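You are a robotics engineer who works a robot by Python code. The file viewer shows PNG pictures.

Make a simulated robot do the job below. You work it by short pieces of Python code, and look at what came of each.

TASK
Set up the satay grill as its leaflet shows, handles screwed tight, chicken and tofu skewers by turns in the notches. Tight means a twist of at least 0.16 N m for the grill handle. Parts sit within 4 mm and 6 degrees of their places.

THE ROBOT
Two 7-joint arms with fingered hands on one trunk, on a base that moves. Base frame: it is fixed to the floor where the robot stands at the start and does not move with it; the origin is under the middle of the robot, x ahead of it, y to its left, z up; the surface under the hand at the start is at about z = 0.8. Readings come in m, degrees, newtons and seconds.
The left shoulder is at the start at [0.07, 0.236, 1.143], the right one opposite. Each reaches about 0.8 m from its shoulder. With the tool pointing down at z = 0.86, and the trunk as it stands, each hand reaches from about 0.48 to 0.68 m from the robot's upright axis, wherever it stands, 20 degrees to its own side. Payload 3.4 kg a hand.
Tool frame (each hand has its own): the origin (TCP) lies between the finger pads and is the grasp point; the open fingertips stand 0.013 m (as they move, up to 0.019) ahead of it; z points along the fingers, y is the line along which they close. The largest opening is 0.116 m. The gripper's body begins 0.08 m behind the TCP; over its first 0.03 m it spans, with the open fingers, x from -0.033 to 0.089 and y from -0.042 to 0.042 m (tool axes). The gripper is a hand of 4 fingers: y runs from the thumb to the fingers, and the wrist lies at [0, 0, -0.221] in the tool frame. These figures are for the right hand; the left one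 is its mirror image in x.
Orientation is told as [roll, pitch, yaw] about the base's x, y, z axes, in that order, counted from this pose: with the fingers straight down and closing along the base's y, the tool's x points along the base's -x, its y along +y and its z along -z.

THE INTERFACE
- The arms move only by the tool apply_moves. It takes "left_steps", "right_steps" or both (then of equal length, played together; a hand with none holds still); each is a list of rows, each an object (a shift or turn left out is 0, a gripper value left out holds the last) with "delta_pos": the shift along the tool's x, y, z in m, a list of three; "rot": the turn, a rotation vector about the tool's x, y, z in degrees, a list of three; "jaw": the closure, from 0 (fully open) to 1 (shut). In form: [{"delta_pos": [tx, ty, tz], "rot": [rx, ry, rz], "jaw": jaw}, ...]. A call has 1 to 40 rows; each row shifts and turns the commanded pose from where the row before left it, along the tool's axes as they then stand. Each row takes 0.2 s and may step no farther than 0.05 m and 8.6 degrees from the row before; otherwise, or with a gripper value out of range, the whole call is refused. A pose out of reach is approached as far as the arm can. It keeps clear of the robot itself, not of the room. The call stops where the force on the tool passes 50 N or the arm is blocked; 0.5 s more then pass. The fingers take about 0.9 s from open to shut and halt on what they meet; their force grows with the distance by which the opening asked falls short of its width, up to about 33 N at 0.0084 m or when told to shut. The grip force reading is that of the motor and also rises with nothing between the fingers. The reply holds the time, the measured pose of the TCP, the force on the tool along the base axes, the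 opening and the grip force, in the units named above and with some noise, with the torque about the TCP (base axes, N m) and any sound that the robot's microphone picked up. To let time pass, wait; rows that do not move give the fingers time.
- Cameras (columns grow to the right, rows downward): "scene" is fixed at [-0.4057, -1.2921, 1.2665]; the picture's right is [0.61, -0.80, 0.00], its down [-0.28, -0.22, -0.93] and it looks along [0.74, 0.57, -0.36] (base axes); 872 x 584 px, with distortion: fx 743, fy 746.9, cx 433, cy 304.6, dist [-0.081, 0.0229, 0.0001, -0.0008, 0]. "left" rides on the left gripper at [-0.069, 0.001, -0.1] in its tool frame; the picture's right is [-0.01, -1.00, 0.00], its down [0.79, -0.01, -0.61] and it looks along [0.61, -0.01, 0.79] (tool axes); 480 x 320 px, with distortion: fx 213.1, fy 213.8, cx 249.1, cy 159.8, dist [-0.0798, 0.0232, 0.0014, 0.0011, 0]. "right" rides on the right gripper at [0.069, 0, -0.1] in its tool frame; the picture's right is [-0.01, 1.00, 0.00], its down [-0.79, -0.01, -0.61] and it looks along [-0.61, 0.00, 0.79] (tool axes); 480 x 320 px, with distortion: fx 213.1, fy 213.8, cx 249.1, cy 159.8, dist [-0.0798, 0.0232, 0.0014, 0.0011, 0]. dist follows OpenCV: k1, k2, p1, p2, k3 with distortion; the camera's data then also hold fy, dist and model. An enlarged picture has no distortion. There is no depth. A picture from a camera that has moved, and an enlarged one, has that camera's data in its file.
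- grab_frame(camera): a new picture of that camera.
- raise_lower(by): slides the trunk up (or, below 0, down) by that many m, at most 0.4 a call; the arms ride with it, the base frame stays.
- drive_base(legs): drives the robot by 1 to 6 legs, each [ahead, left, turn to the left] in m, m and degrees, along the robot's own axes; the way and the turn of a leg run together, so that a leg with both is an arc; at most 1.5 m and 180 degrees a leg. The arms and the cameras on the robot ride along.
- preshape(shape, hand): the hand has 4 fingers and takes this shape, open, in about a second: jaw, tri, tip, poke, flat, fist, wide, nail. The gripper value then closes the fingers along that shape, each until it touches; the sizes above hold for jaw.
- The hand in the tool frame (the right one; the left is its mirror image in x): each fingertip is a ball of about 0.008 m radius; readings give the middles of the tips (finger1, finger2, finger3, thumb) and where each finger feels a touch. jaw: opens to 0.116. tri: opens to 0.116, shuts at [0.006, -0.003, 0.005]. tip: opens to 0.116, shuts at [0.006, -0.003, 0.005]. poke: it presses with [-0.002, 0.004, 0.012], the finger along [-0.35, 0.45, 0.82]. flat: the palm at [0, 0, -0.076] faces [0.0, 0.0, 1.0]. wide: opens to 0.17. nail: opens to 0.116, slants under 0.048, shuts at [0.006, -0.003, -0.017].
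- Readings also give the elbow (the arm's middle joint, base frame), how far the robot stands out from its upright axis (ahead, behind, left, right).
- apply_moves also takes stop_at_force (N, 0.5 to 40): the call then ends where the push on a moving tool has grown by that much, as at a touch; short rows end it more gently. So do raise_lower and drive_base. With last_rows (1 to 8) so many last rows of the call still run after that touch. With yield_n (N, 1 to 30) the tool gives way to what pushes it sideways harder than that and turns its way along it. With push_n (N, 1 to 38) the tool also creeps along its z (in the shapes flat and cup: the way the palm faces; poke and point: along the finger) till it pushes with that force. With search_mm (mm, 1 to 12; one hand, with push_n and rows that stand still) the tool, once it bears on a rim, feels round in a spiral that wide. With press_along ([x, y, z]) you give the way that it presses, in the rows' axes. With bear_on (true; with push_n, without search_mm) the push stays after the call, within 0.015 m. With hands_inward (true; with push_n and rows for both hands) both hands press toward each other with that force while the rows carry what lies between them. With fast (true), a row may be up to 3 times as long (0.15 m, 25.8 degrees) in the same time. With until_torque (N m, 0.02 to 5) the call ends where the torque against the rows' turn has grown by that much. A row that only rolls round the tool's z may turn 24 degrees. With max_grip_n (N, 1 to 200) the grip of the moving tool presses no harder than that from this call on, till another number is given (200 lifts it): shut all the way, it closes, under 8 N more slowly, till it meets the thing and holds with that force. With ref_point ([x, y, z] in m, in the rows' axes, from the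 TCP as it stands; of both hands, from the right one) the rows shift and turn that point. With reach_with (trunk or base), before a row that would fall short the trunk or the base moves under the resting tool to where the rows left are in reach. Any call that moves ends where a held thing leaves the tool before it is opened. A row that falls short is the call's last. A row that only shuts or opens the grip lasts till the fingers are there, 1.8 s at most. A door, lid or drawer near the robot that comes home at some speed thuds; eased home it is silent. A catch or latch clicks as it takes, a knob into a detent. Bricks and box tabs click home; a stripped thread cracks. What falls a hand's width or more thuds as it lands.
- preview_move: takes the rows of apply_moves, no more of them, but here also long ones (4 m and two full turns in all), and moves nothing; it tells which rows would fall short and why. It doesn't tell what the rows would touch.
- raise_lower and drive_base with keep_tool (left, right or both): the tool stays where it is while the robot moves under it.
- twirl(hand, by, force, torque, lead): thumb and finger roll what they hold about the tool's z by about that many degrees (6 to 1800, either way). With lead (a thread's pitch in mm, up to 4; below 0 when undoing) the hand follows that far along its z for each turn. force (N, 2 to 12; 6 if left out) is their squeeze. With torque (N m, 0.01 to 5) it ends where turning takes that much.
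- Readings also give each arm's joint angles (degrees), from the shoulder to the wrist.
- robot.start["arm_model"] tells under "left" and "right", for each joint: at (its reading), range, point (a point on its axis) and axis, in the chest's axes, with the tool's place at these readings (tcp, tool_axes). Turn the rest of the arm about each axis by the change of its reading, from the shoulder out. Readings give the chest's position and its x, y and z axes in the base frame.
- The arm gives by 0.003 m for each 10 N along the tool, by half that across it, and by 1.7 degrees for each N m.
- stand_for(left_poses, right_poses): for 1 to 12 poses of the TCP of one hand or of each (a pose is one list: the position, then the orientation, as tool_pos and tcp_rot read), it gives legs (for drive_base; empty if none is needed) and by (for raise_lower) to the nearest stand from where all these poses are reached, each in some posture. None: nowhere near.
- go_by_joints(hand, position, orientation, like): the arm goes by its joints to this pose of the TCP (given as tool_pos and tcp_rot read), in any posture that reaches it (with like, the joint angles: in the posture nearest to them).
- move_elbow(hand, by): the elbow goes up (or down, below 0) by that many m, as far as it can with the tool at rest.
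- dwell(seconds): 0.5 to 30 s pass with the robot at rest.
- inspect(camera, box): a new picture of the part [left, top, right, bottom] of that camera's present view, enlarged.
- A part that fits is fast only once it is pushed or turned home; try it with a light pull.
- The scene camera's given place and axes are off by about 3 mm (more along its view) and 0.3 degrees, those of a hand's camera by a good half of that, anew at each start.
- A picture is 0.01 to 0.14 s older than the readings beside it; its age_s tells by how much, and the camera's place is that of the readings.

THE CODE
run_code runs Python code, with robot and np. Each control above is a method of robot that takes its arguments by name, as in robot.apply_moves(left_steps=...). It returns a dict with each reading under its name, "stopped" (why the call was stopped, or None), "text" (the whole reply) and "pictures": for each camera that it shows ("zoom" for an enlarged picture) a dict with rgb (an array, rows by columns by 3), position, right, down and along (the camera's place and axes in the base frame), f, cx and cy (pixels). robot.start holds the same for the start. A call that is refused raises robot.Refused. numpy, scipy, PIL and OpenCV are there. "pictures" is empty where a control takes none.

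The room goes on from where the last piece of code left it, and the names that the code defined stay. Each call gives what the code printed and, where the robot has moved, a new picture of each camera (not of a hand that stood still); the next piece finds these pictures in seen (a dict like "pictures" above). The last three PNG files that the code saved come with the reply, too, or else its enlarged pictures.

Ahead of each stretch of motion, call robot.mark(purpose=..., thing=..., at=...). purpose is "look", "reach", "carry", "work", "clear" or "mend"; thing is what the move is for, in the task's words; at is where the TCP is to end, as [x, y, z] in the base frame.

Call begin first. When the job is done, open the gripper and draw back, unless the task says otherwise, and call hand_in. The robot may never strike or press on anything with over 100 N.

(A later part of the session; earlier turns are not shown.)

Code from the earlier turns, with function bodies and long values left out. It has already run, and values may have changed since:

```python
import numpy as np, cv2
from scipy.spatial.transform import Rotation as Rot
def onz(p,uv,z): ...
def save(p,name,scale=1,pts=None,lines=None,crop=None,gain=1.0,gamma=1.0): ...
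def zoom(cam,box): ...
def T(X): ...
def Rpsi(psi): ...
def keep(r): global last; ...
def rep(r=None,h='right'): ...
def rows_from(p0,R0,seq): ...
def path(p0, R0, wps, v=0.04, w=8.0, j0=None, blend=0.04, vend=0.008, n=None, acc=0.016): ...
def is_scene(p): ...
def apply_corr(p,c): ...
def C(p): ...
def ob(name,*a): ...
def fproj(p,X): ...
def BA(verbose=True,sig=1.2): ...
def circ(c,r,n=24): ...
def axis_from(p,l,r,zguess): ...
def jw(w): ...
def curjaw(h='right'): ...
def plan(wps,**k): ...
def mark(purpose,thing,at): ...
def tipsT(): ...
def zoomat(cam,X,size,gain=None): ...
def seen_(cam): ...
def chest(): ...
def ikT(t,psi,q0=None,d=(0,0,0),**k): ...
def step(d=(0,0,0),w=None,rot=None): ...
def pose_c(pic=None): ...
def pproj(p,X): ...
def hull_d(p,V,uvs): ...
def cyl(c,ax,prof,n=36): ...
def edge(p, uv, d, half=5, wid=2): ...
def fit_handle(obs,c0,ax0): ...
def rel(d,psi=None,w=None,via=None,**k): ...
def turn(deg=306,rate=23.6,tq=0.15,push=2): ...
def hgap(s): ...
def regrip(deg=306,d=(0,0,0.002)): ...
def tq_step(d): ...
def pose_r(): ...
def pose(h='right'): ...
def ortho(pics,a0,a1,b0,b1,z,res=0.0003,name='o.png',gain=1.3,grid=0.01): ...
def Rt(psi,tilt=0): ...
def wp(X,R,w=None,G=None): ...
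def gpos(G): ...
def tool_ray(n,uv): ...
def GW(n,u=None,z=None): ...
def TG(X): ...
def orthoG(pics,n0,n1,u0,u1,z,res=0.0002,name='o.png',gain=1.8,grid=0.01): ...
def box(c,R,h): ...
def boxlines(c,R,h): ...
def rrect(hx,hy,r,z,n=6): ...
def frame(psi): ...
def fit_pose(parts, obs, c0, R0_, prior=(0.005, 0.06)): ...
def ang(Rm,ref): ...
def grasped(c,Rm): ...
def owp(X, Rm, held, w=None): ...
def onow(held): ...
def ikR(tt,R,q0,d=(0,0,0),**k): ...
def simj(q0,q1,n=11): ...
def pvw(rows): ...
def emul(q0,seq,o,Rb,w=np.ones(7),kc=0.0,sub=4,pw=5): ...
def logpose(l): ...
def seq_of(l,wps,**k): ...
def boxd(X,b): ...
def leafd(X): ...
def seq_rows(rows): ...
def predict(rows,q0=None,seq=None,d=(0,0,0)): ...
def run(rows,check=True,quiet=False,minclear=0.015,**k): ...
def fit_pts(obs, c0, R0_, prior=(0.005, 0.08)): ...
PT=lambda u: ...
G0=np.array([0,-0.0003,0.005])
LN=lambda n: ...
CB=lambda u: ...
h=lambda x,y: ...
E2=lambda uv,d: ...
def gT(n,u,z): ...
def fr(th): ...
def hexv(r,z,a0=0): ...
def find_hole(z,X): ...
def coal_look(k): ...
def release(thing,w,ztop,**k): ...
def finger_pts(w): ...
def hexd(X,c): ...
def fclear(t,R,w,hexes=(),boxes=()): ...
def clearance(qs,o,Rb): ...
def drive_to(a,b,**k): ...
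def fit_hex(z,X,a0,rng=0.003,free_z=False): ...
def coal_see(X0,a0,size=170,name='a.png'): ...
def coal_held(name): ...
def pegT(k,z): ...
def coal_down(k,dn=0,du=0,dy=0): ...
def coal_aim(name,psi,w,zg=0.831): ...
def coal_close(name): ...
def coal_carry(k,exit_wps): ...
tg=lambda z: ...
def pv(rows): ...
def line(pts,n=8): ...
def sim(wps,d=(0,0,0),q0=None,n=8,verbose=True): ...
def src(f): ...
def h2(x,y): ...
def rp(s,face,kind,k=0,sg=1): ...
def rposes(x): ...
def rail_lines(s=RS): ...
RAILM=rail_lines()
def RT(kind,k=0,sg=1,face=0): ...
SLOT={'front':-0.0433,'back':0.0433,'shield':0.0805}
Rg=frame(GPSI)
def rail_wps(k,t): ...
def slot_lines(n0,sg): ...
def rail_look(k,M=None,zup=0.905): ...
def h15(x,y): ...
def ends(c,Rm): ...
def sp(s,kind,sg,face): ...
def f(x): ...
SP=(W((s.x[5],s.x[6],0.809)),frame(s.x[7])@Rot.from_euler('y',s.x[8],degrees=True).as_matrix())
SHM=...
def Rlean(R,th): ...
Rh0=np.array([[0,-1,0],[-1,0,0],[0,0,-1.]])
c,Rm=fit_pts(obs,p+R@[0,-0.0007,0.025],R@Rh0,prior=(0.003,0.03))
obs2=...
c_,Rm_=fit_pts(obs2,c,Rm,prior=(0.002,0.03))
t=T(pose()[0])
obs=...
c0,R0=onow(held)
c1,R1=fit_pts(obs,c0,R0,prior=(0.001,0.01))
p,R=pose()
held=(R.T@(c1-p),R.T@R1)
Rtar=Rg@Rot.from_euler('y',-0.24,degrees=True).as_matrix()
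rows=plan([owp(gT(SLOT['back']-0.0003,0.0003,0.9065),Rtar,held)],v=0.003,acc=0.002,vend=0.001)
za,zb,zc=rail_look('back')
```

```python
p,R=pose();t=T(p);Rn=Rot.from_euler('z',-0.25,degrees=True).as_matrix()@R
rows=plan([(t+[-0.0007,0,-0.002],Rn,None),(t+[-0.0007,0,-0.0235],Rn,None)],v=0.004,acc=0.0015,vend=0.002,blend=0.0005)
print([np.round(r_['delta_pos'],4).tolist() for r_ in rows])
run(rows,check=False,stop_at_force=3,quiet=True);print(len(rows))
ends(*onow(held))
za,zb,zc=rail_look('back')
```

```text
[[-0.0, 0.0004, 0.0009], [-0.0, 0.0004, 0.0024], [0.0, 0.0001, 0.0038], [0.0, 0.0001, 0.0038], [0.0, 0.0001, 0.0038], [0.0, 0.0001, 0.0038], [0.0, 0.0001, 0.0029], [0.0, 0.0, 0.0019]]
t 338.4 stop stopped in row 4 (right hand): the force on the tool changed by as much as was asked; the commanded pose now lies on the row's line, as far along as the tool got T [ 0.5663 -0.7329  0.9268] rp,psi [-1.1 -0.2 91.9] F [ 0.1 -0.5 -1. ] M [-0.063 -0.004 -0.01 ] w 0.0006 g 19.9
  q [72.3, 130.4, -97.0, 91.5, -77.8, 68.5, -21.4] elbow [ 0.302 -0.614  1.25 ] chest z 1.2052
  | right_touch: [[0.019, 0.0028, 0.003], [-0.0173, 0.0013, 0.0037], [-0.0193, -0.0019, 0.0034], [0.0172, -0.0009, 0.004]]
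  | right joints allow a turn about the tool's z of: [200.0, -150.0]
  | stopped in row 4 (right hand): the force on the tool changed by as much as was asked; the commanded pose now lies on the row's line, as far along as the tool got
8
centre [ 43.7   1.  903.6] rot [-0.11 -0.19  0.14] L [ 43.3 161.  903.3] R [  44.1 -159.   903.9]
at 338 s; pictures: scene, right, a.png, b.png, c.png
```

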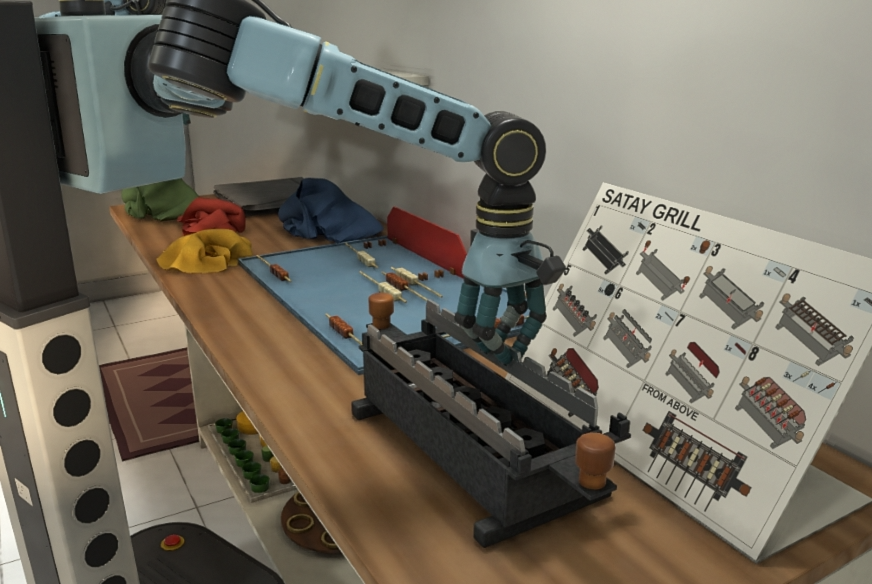

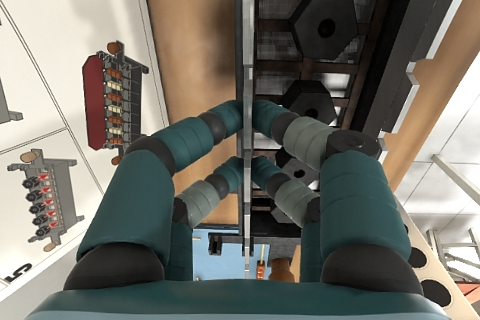

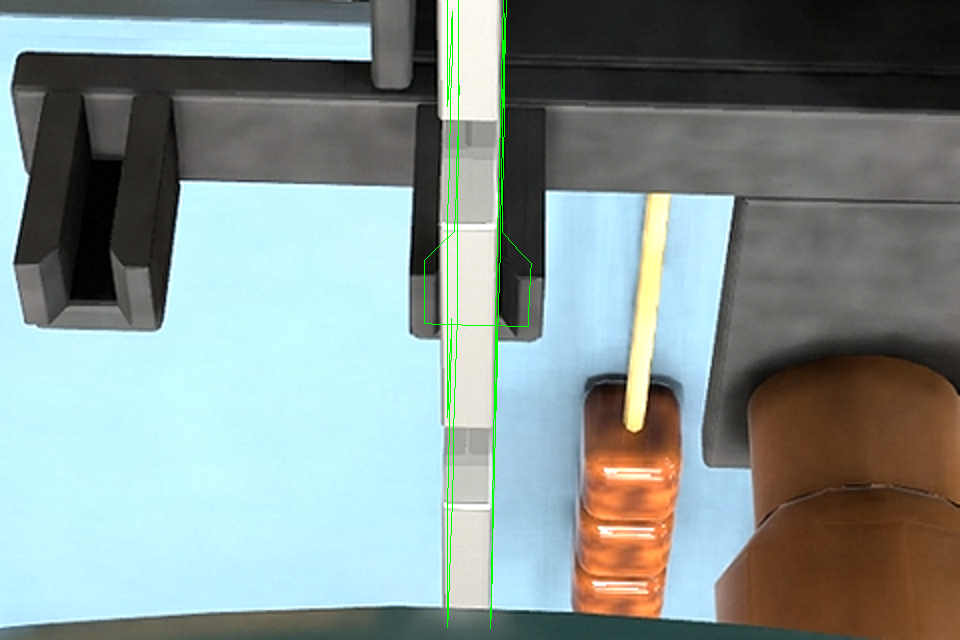

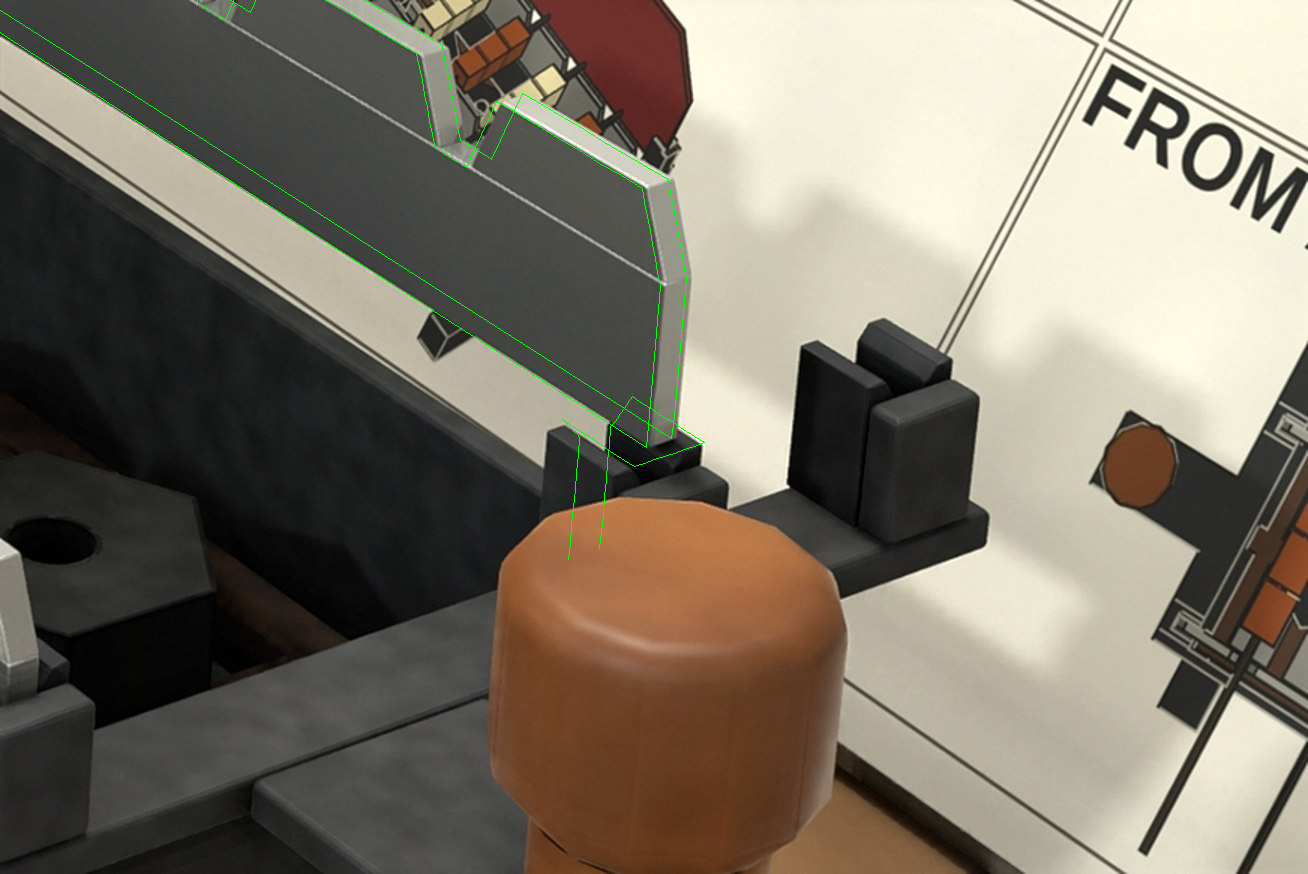

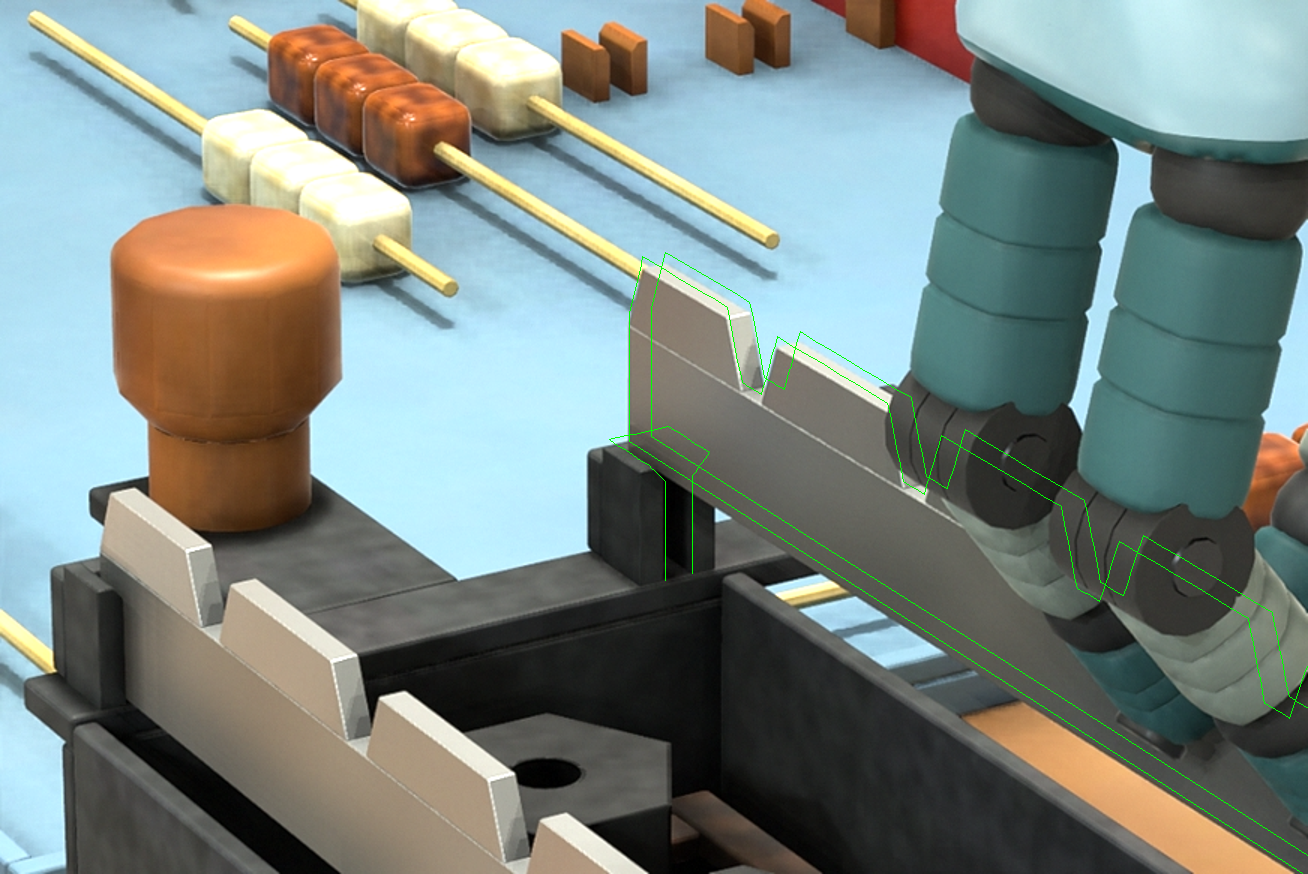

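```python
p,R=pose();t=T(p);Rn=Rot.from_euler('z',-0.12,degrees=True).as_matrix()@R
rows=plan([(t+[-0.0014,0,0.0],Rn,None),(t+[-0.0014,0,-0.0205],Rn,None)],v=0.004,acc=0.0015,vend=0.002,blend=0.0003)
print([np.round(r_['delta_pos'],4).tolist() for r_ in rows])
run(rows,check=False,stop_at_force=4,quiet=True);print(len(rows))
ends(*onow(held))
za,zb,zc=rail_look('back')
```

```text
[[-0.0, 0.0009, -0.0], [-0.0, 0.0005, 0.0018], [0.0, 0.0001, 0.0036], [0.0, 0.0001, 0.0036], [0.0, 0.0001, 0.0036], [0.0, 0.0001, 0.0036], [0.0, 0.0001, 0.0027], [0.0, 0.0, 0.0018]]
t 339.7 stop stopped in row 4 (right hand): the force on the tool changed by as much as was asked; the commanded pose now lies on the row's line, as far along as the tool got T [ 0.5654 -0.7331  0.9254] rp,psi [-1.1 -0.3 91.9] F [ 0.8  0.3 -1. ] M [ 0.055  0.023 -0.03 ] w 0.0006 g 20.0
  q [72.2, 130.5, -97.1, 91.6, -77.6, 68.4, -21.4] elbow [ 0.299 -0.61   1.25 ] chest z 1.2052
  | right_touch: [[0.0195, 0.0027, 0.0039], [-0.0179, 0.0028, 0.0038], [-0.0192, -0.002, 0.0038], [0.0185, -0.0007, 0.0039]]
  | right joints allow a turn about the tool's z of: [200.0, -150.0]
  | stopped in row 4 (right hand): the force on the tool changed by as much as was asked; the commanded pose now lies on the row's line, as far along as the tool got
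8
centre [ 42.2   1.3 901.8] rot [-0.01 -0.16  0.11] L [ 41.9 161.3 901.8] R [  42.5 -158.7  901.8]
at 340 s; pictures: scene, a.png, b.png, c.png
```

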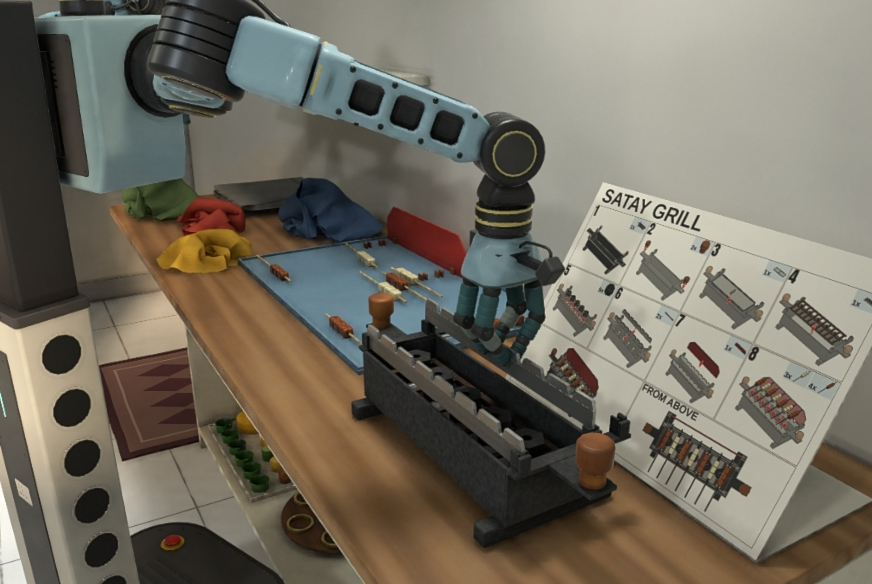

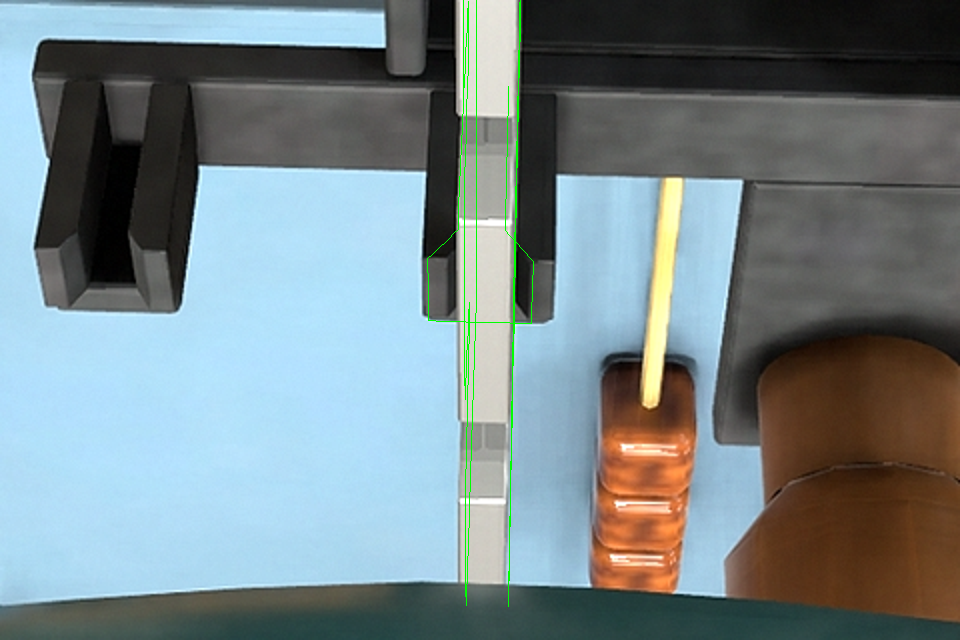

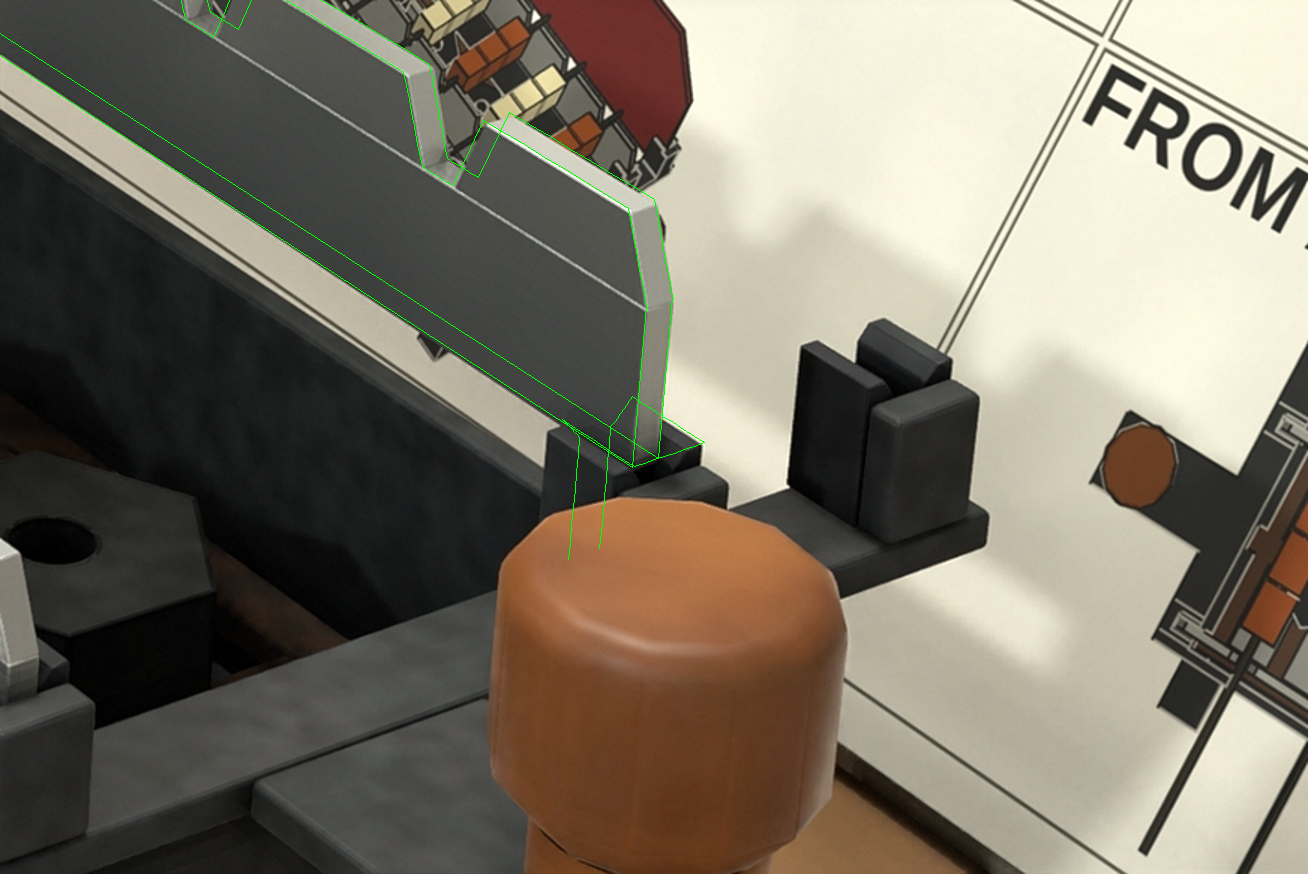

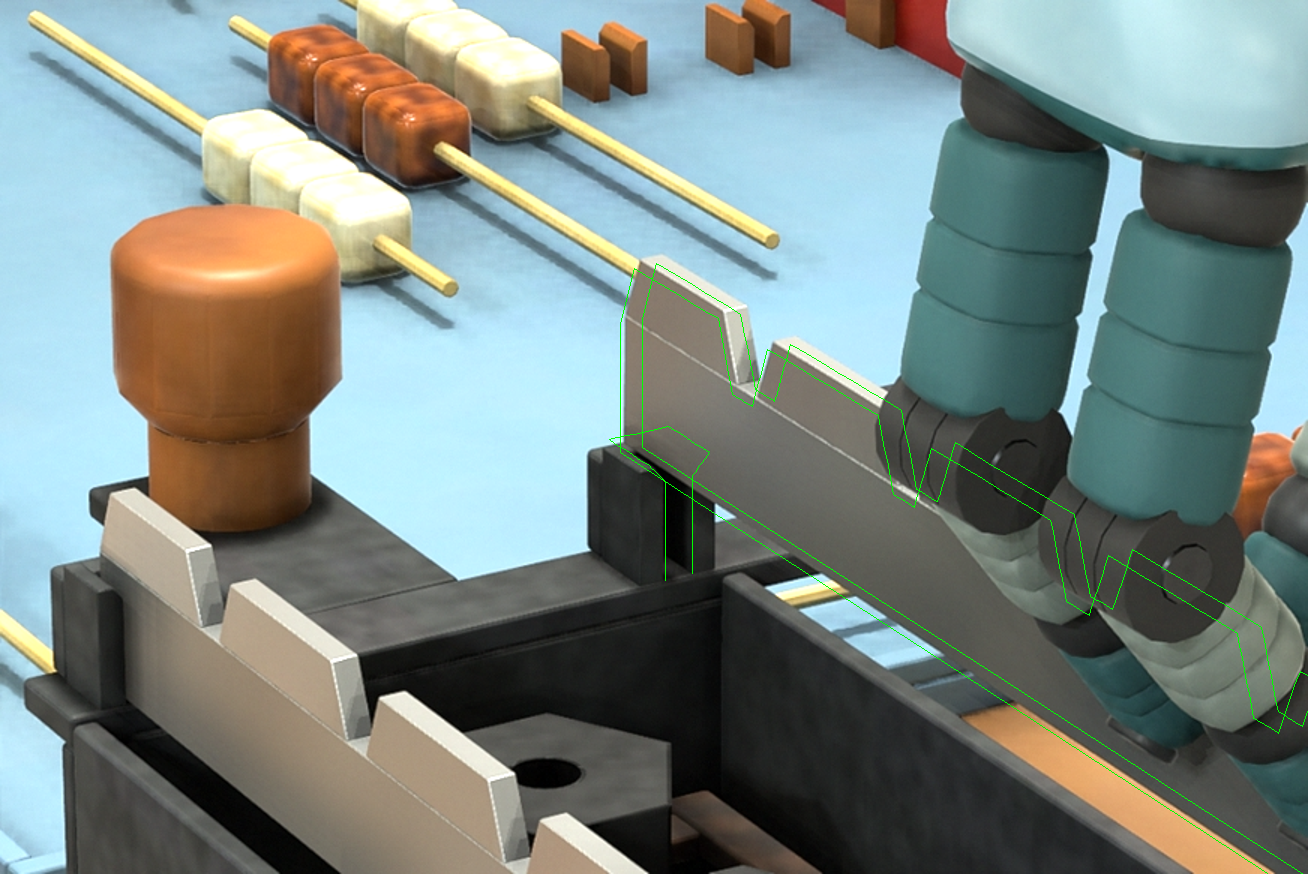

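```python
p,R=pose();t=T(p)
rows=[step((0,-0.0008,0.0003)),step((0,-0.0006,0))]+[step((0,0,-d)) for d in (0.001,0.002,0.0035,0.004,0.004,0.003,0.002,0.001)]
run(rows,check=False,stop_at_force=4,quiet=True);print(len(rows))
ends(*onow(held))
za,zb,zc=rail_look('back')
```

```text
t 342.3 stop stopped in row 10 (right hand): the force on the tool changed by as much as was asked; the commanded pose now lies on the row's line, as far along as the tool got T [ 0.5642 -0.734   0.909 ] rp,psi [-1.2 -0.3 91.8] F [ 0.6 -0.9 -1. ] M [-0.029 -0.034 -0.09 ] w 0.0006 g 19.6
  q [72.5, 129.3, -100.0, 90.7, -77.6, 65.6, -21.7] elbow [ 0.305 -0.614  1.244] chest z 1.2052
  | right_touch: [[0.0191, 0.0028, 0.003], [-0.018, 0.0018, 0.0044], [-0.0197, -0.0017, 0.0041], [0.0176, -0.0009, 0.0037]]
  | right joints allow a turn about the tool's z of: [200.0, -150.0]
  | stopped in row 10 (right hand): the force on the tool changed by as much as was asked; the commanded pose now lies on the row's line, as far along as the tool got
10
centre [ 41.6  -0.3 885.4] rot [-0.07 -0.22  0.07] L [ 41.4 159.7 885.2] R [  41.8 -160.3  885.6]
at 342 s; pictures: scene, right, a.png, b.png, c.png
```

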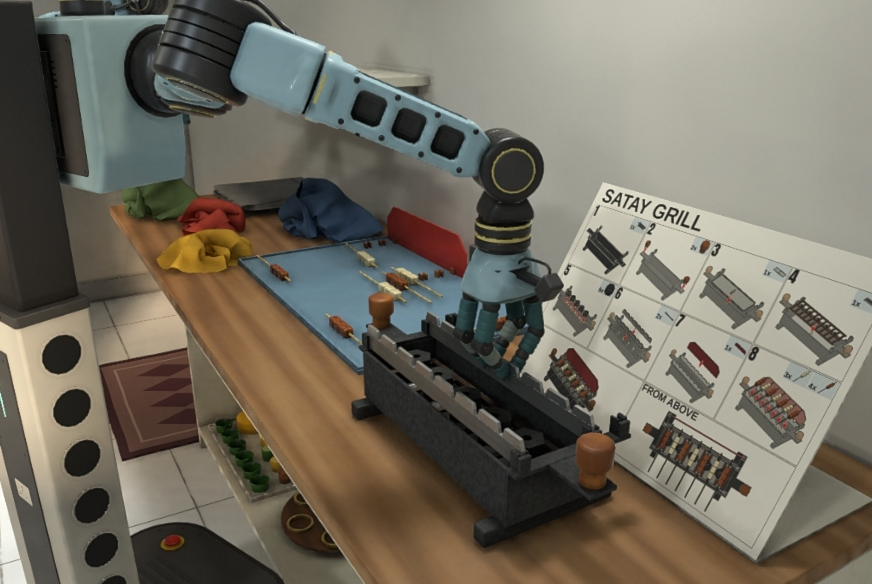

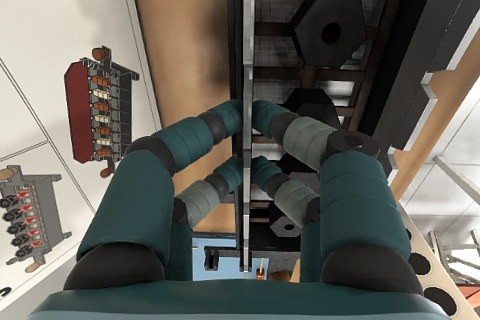

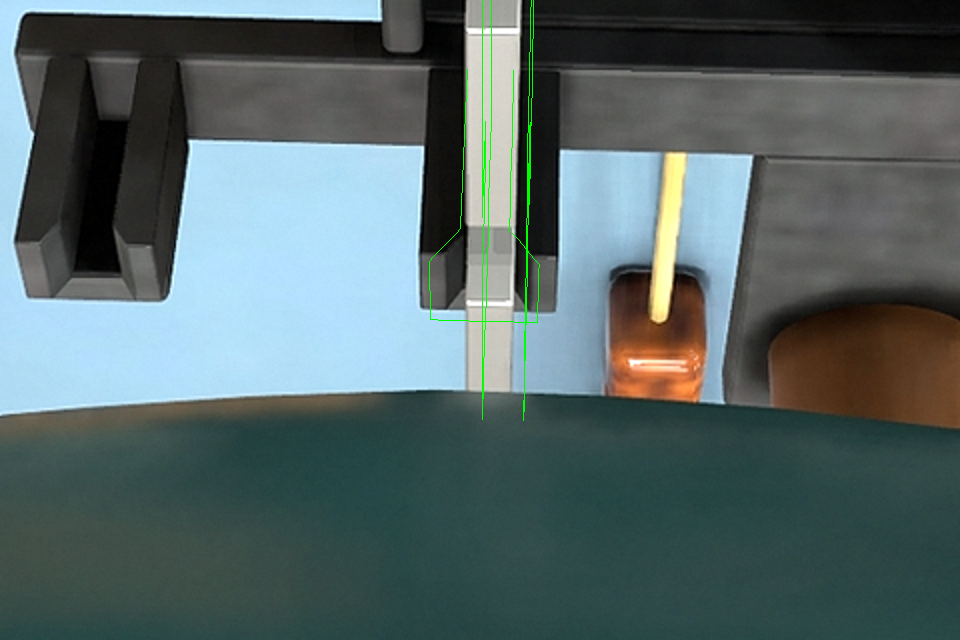

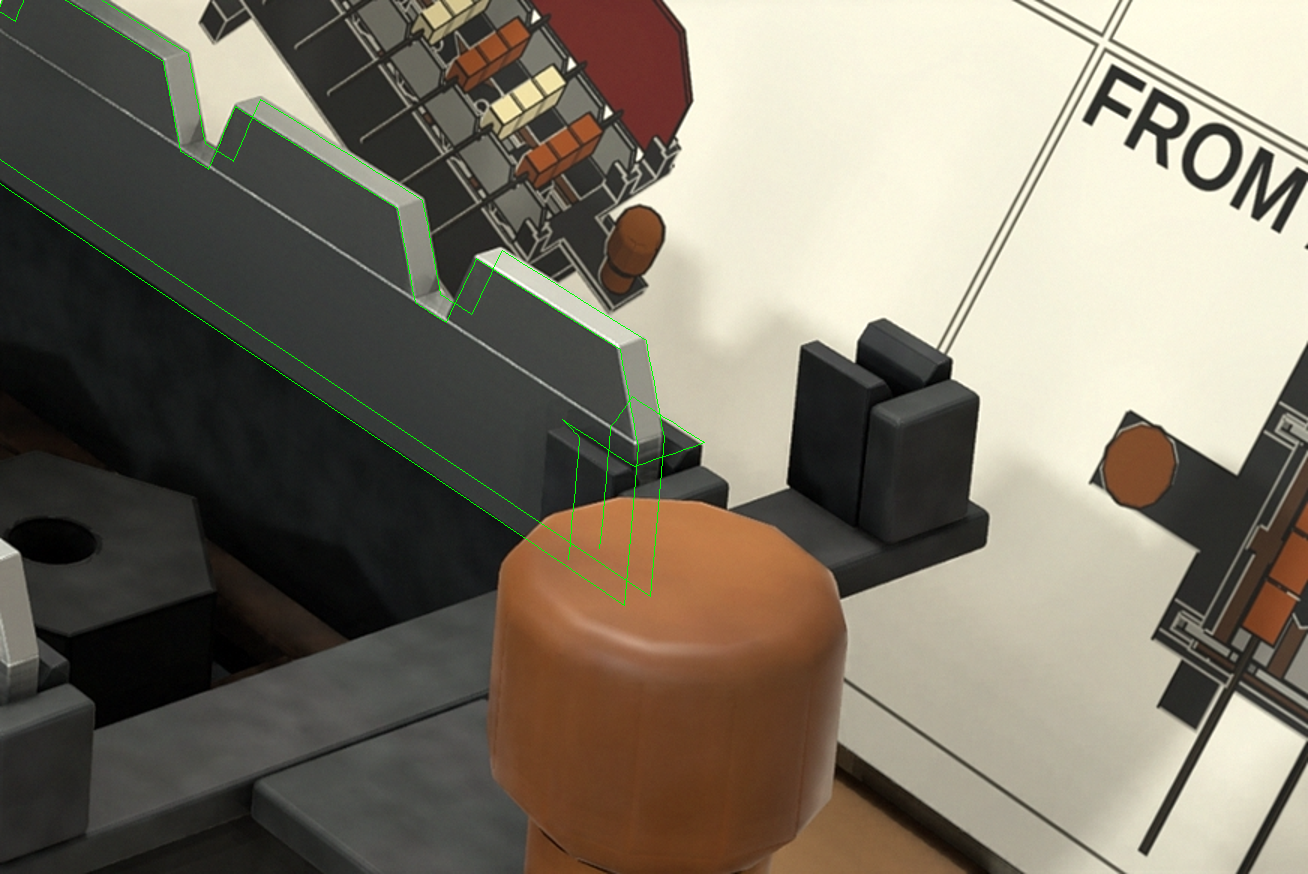

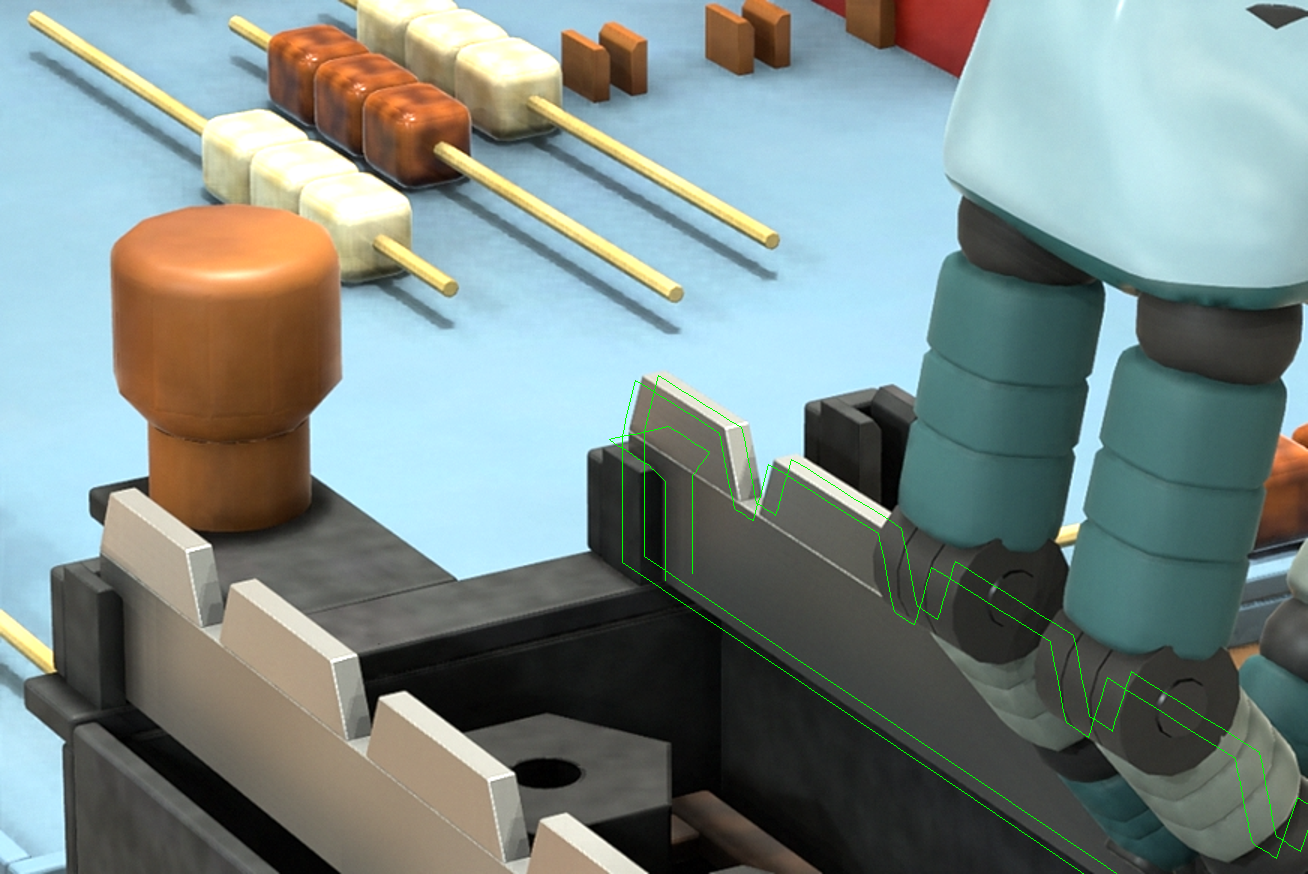

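```python
zleaf=zoom('right',[20,50,200,170])
release('rail',0.016,0.942)
s0=T(SP[0]);RS_=Rt(90.2,-12)
mark('reach','shield',wp((s0[0],s0[1],0.868),RS_,G=G0)[0])
rows=plan([((0.62,-0.62,0.965),Rt(91,-2),0.018),((0.71,-0.40,0.965),Rt(90.5,-8),0.020),wp((0.82,-0.125,0.94),RS_,0.020,G0),wp((s0[0],s0[1]-0.001,0.925),RS_,0.020,G0),wp((s0[0],s0[1]-0.001,0.907),RS_,0.020,G0)],blend=0.025)
run(rows)
p,R=pose_c();print(T(p+R@G0))
za=zoom('right',[125,0,365,160]);zc=zoom('right',[190,205,310,285]);zb=zoomat('scene',GW(0,0,0.9),290)
L_=[SP[0]+L@SP[1].T for L in SHM]
save(za,'a.png',2,lines=L_,gain=1.2);save(zc,'b.png',2,lines=L_,gain=1.2);save(zb,'c.png',1.5,lines=[GW(SLOT[k],0,0.8856)+RAILM[0]@Rg.T for k in ('front','back')],gain=1.3)
```

```text
pred q [74, 25, -74, 54, -99, 80, 48] elbow [ 0.617 -0.333  1.144] err 0.0 clear {'wall': (0.037, 'palm'), 'shield0': (0.088, 'cam'), 'leaf': (0.106, 'cam')}
t 349.8 stop None T [ 0.8364 -0.0757  0.9147] rp,psi [  0.  -12.1  90.3] F [-0.6 -0.5 -0.1] M [ 0.018  0.008 -0.04 ] w 0.0198 g 0.0
  q [75.3, 26.6, -75.4, 56.3, -97.5, 79.7, 49.5] elbow [ 0.62  -0.341  1.142] chest z 1.2035
  | right joints allow a turn about the tool's z of: [120.0, -220.0]
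[ 0.8362 -0.073   0.9097]
at 350 s; pictures: scene, right, a.png, b.png, c.png
```

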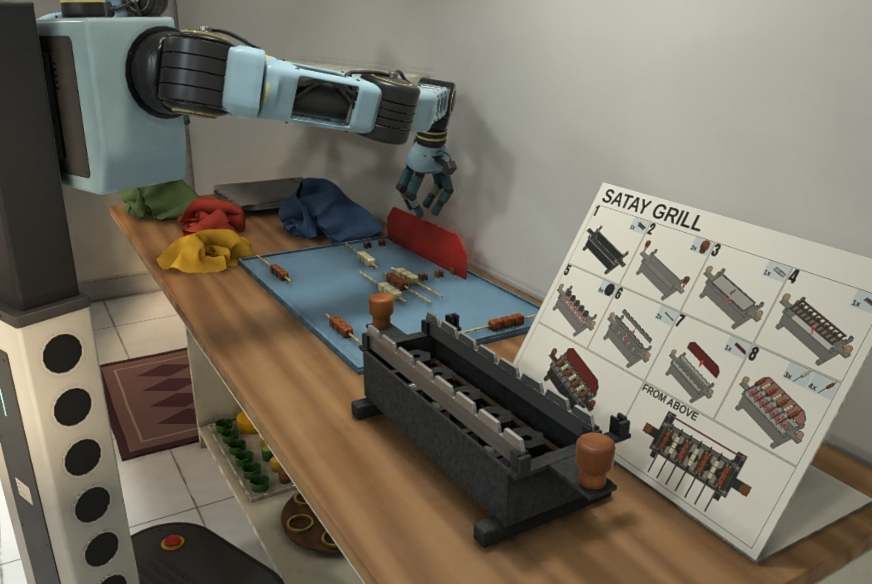

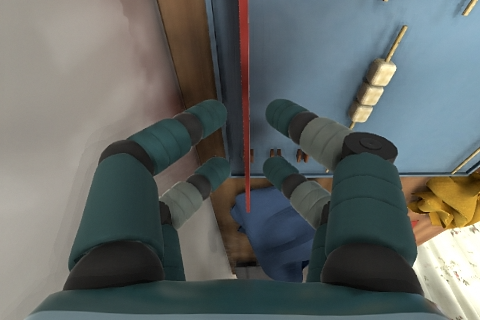

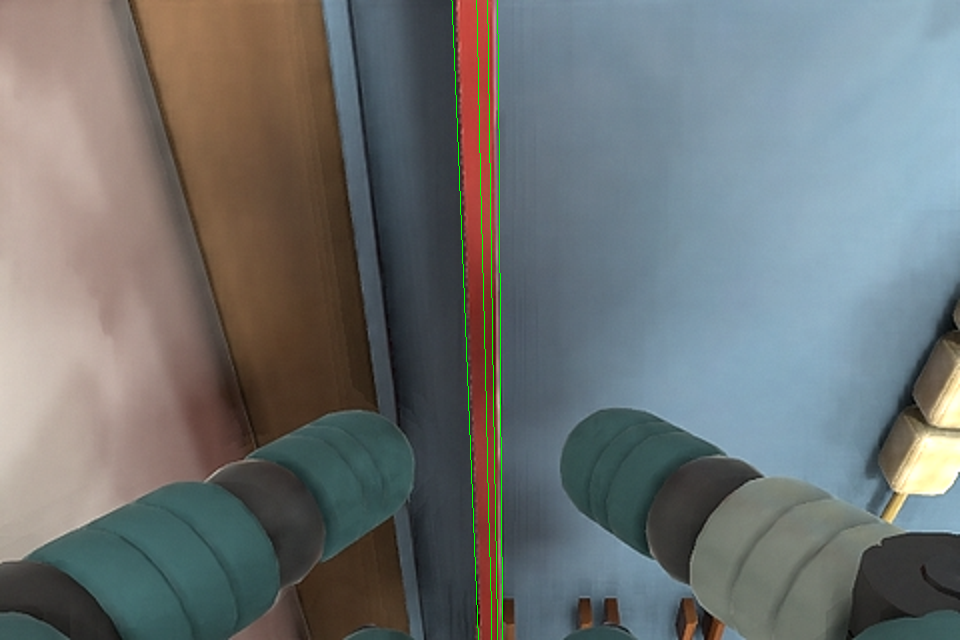

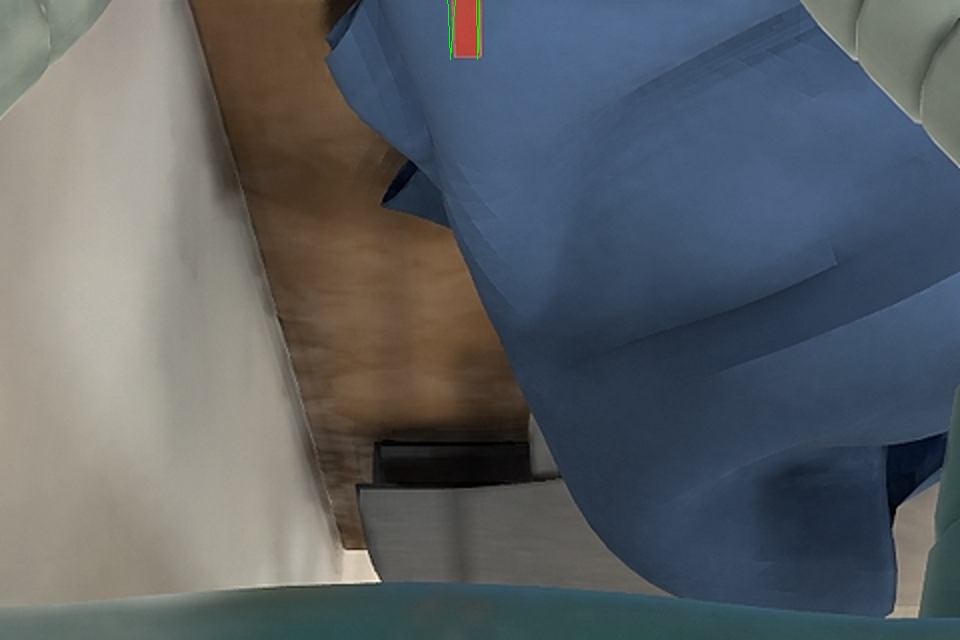

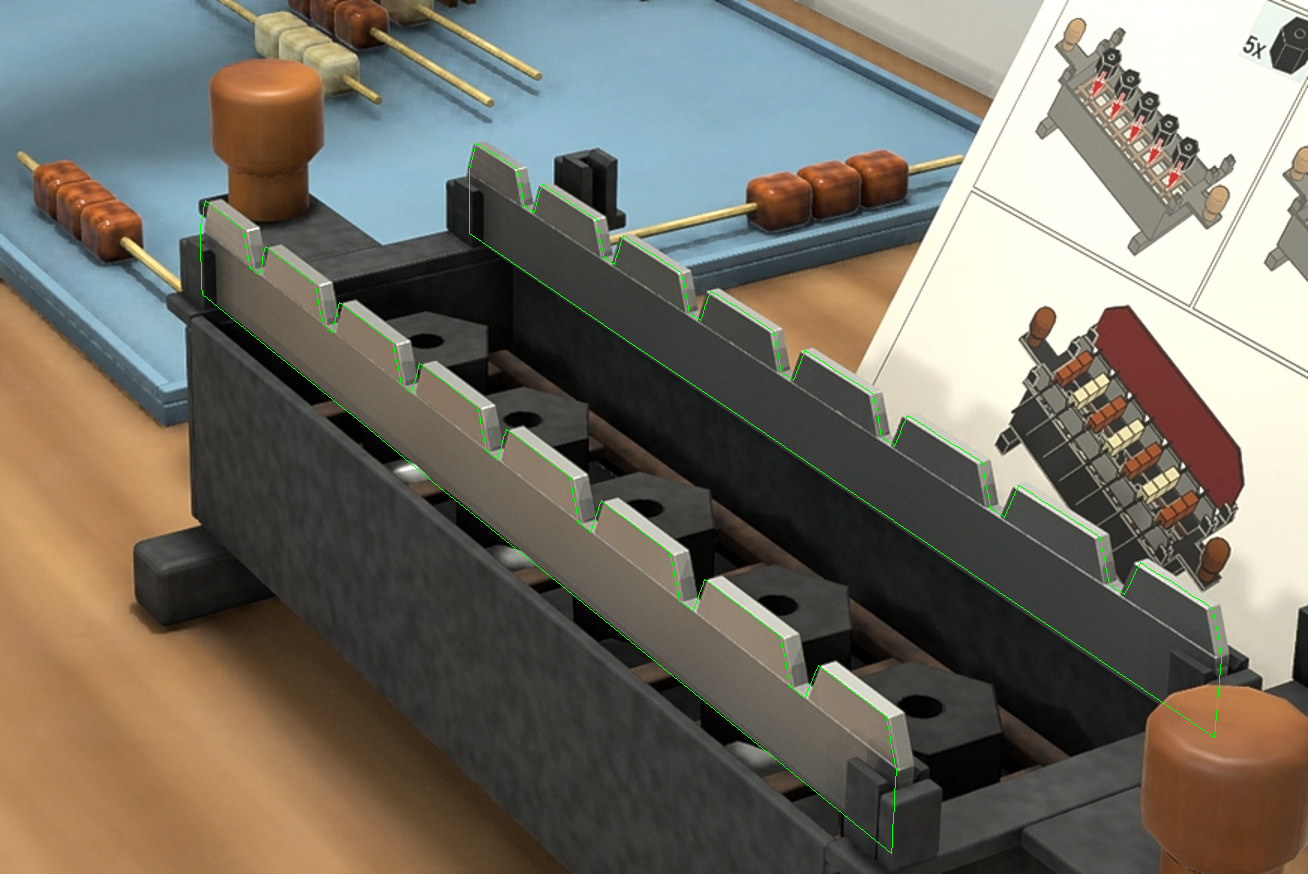

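```python
rows=rel((0.0012,-0.0005,-0.0415),w=0.012,v=0.014,acc=0.008,vend=0.004)
run(rows,stop_at_force=3,quiet=True)
assert not last['stopped']
za=zoom('right',[125,0,365,160]);save(za,'a.png',2,gain=1.2)
run([{'jaw':1.0},{'jaw':1.0}],check=False,max_grip_n=22,quiet=True)
if last['right_gripper_force']<16: run([{'jaw':1.0},{}],check=False,quiet=True)
rep()
zb=zoomat('scene',SP[0]+[0,0,0.05],150);zc=zoom('right',[190,180,310,260])
save(zb,'b.png',1.5,lines=L_,gain=1.2);save(zc,'c.png',2,lines=L_,gain=1.2)
held=grasped(*SP);print(held)
```

```text
t 353.4 stop None T [ 0.8365 -0.0765  0.8707] rp,psi [ -0.1 -12.   90.4] F [ 1.3 -0.5  0.2] M [-0.02 -0.03  0.07] w 0.0001 g 22.1
  q [71.7, 24.8, -76.5, 52.5, -98.5, 75.2, 47.2] elbow [ 0.615 -0.334  1.13 ] chest z 1.2035
  | right_touch: [[0.0191, 0.003, 0.0035], [-0.0187, 0.003, 0.0045], [-0.0191, -0.0014, 0.0043], [0.0185, -0.0012, 0.0047]]
  | right joints allow a turn about the tool's z of: [120.0, -210.0]
(array([ 0.0106, -0.0021,  0.0615]), array([[ 0.0044, -0.9782, -0.2074],
       [-0.9999, -0.0016, -0.0138],
       [ 0.0132,  0.2075, -0.9782]]))
at 353 s; pictures: scene, right, a.png, b.png, c.png
```

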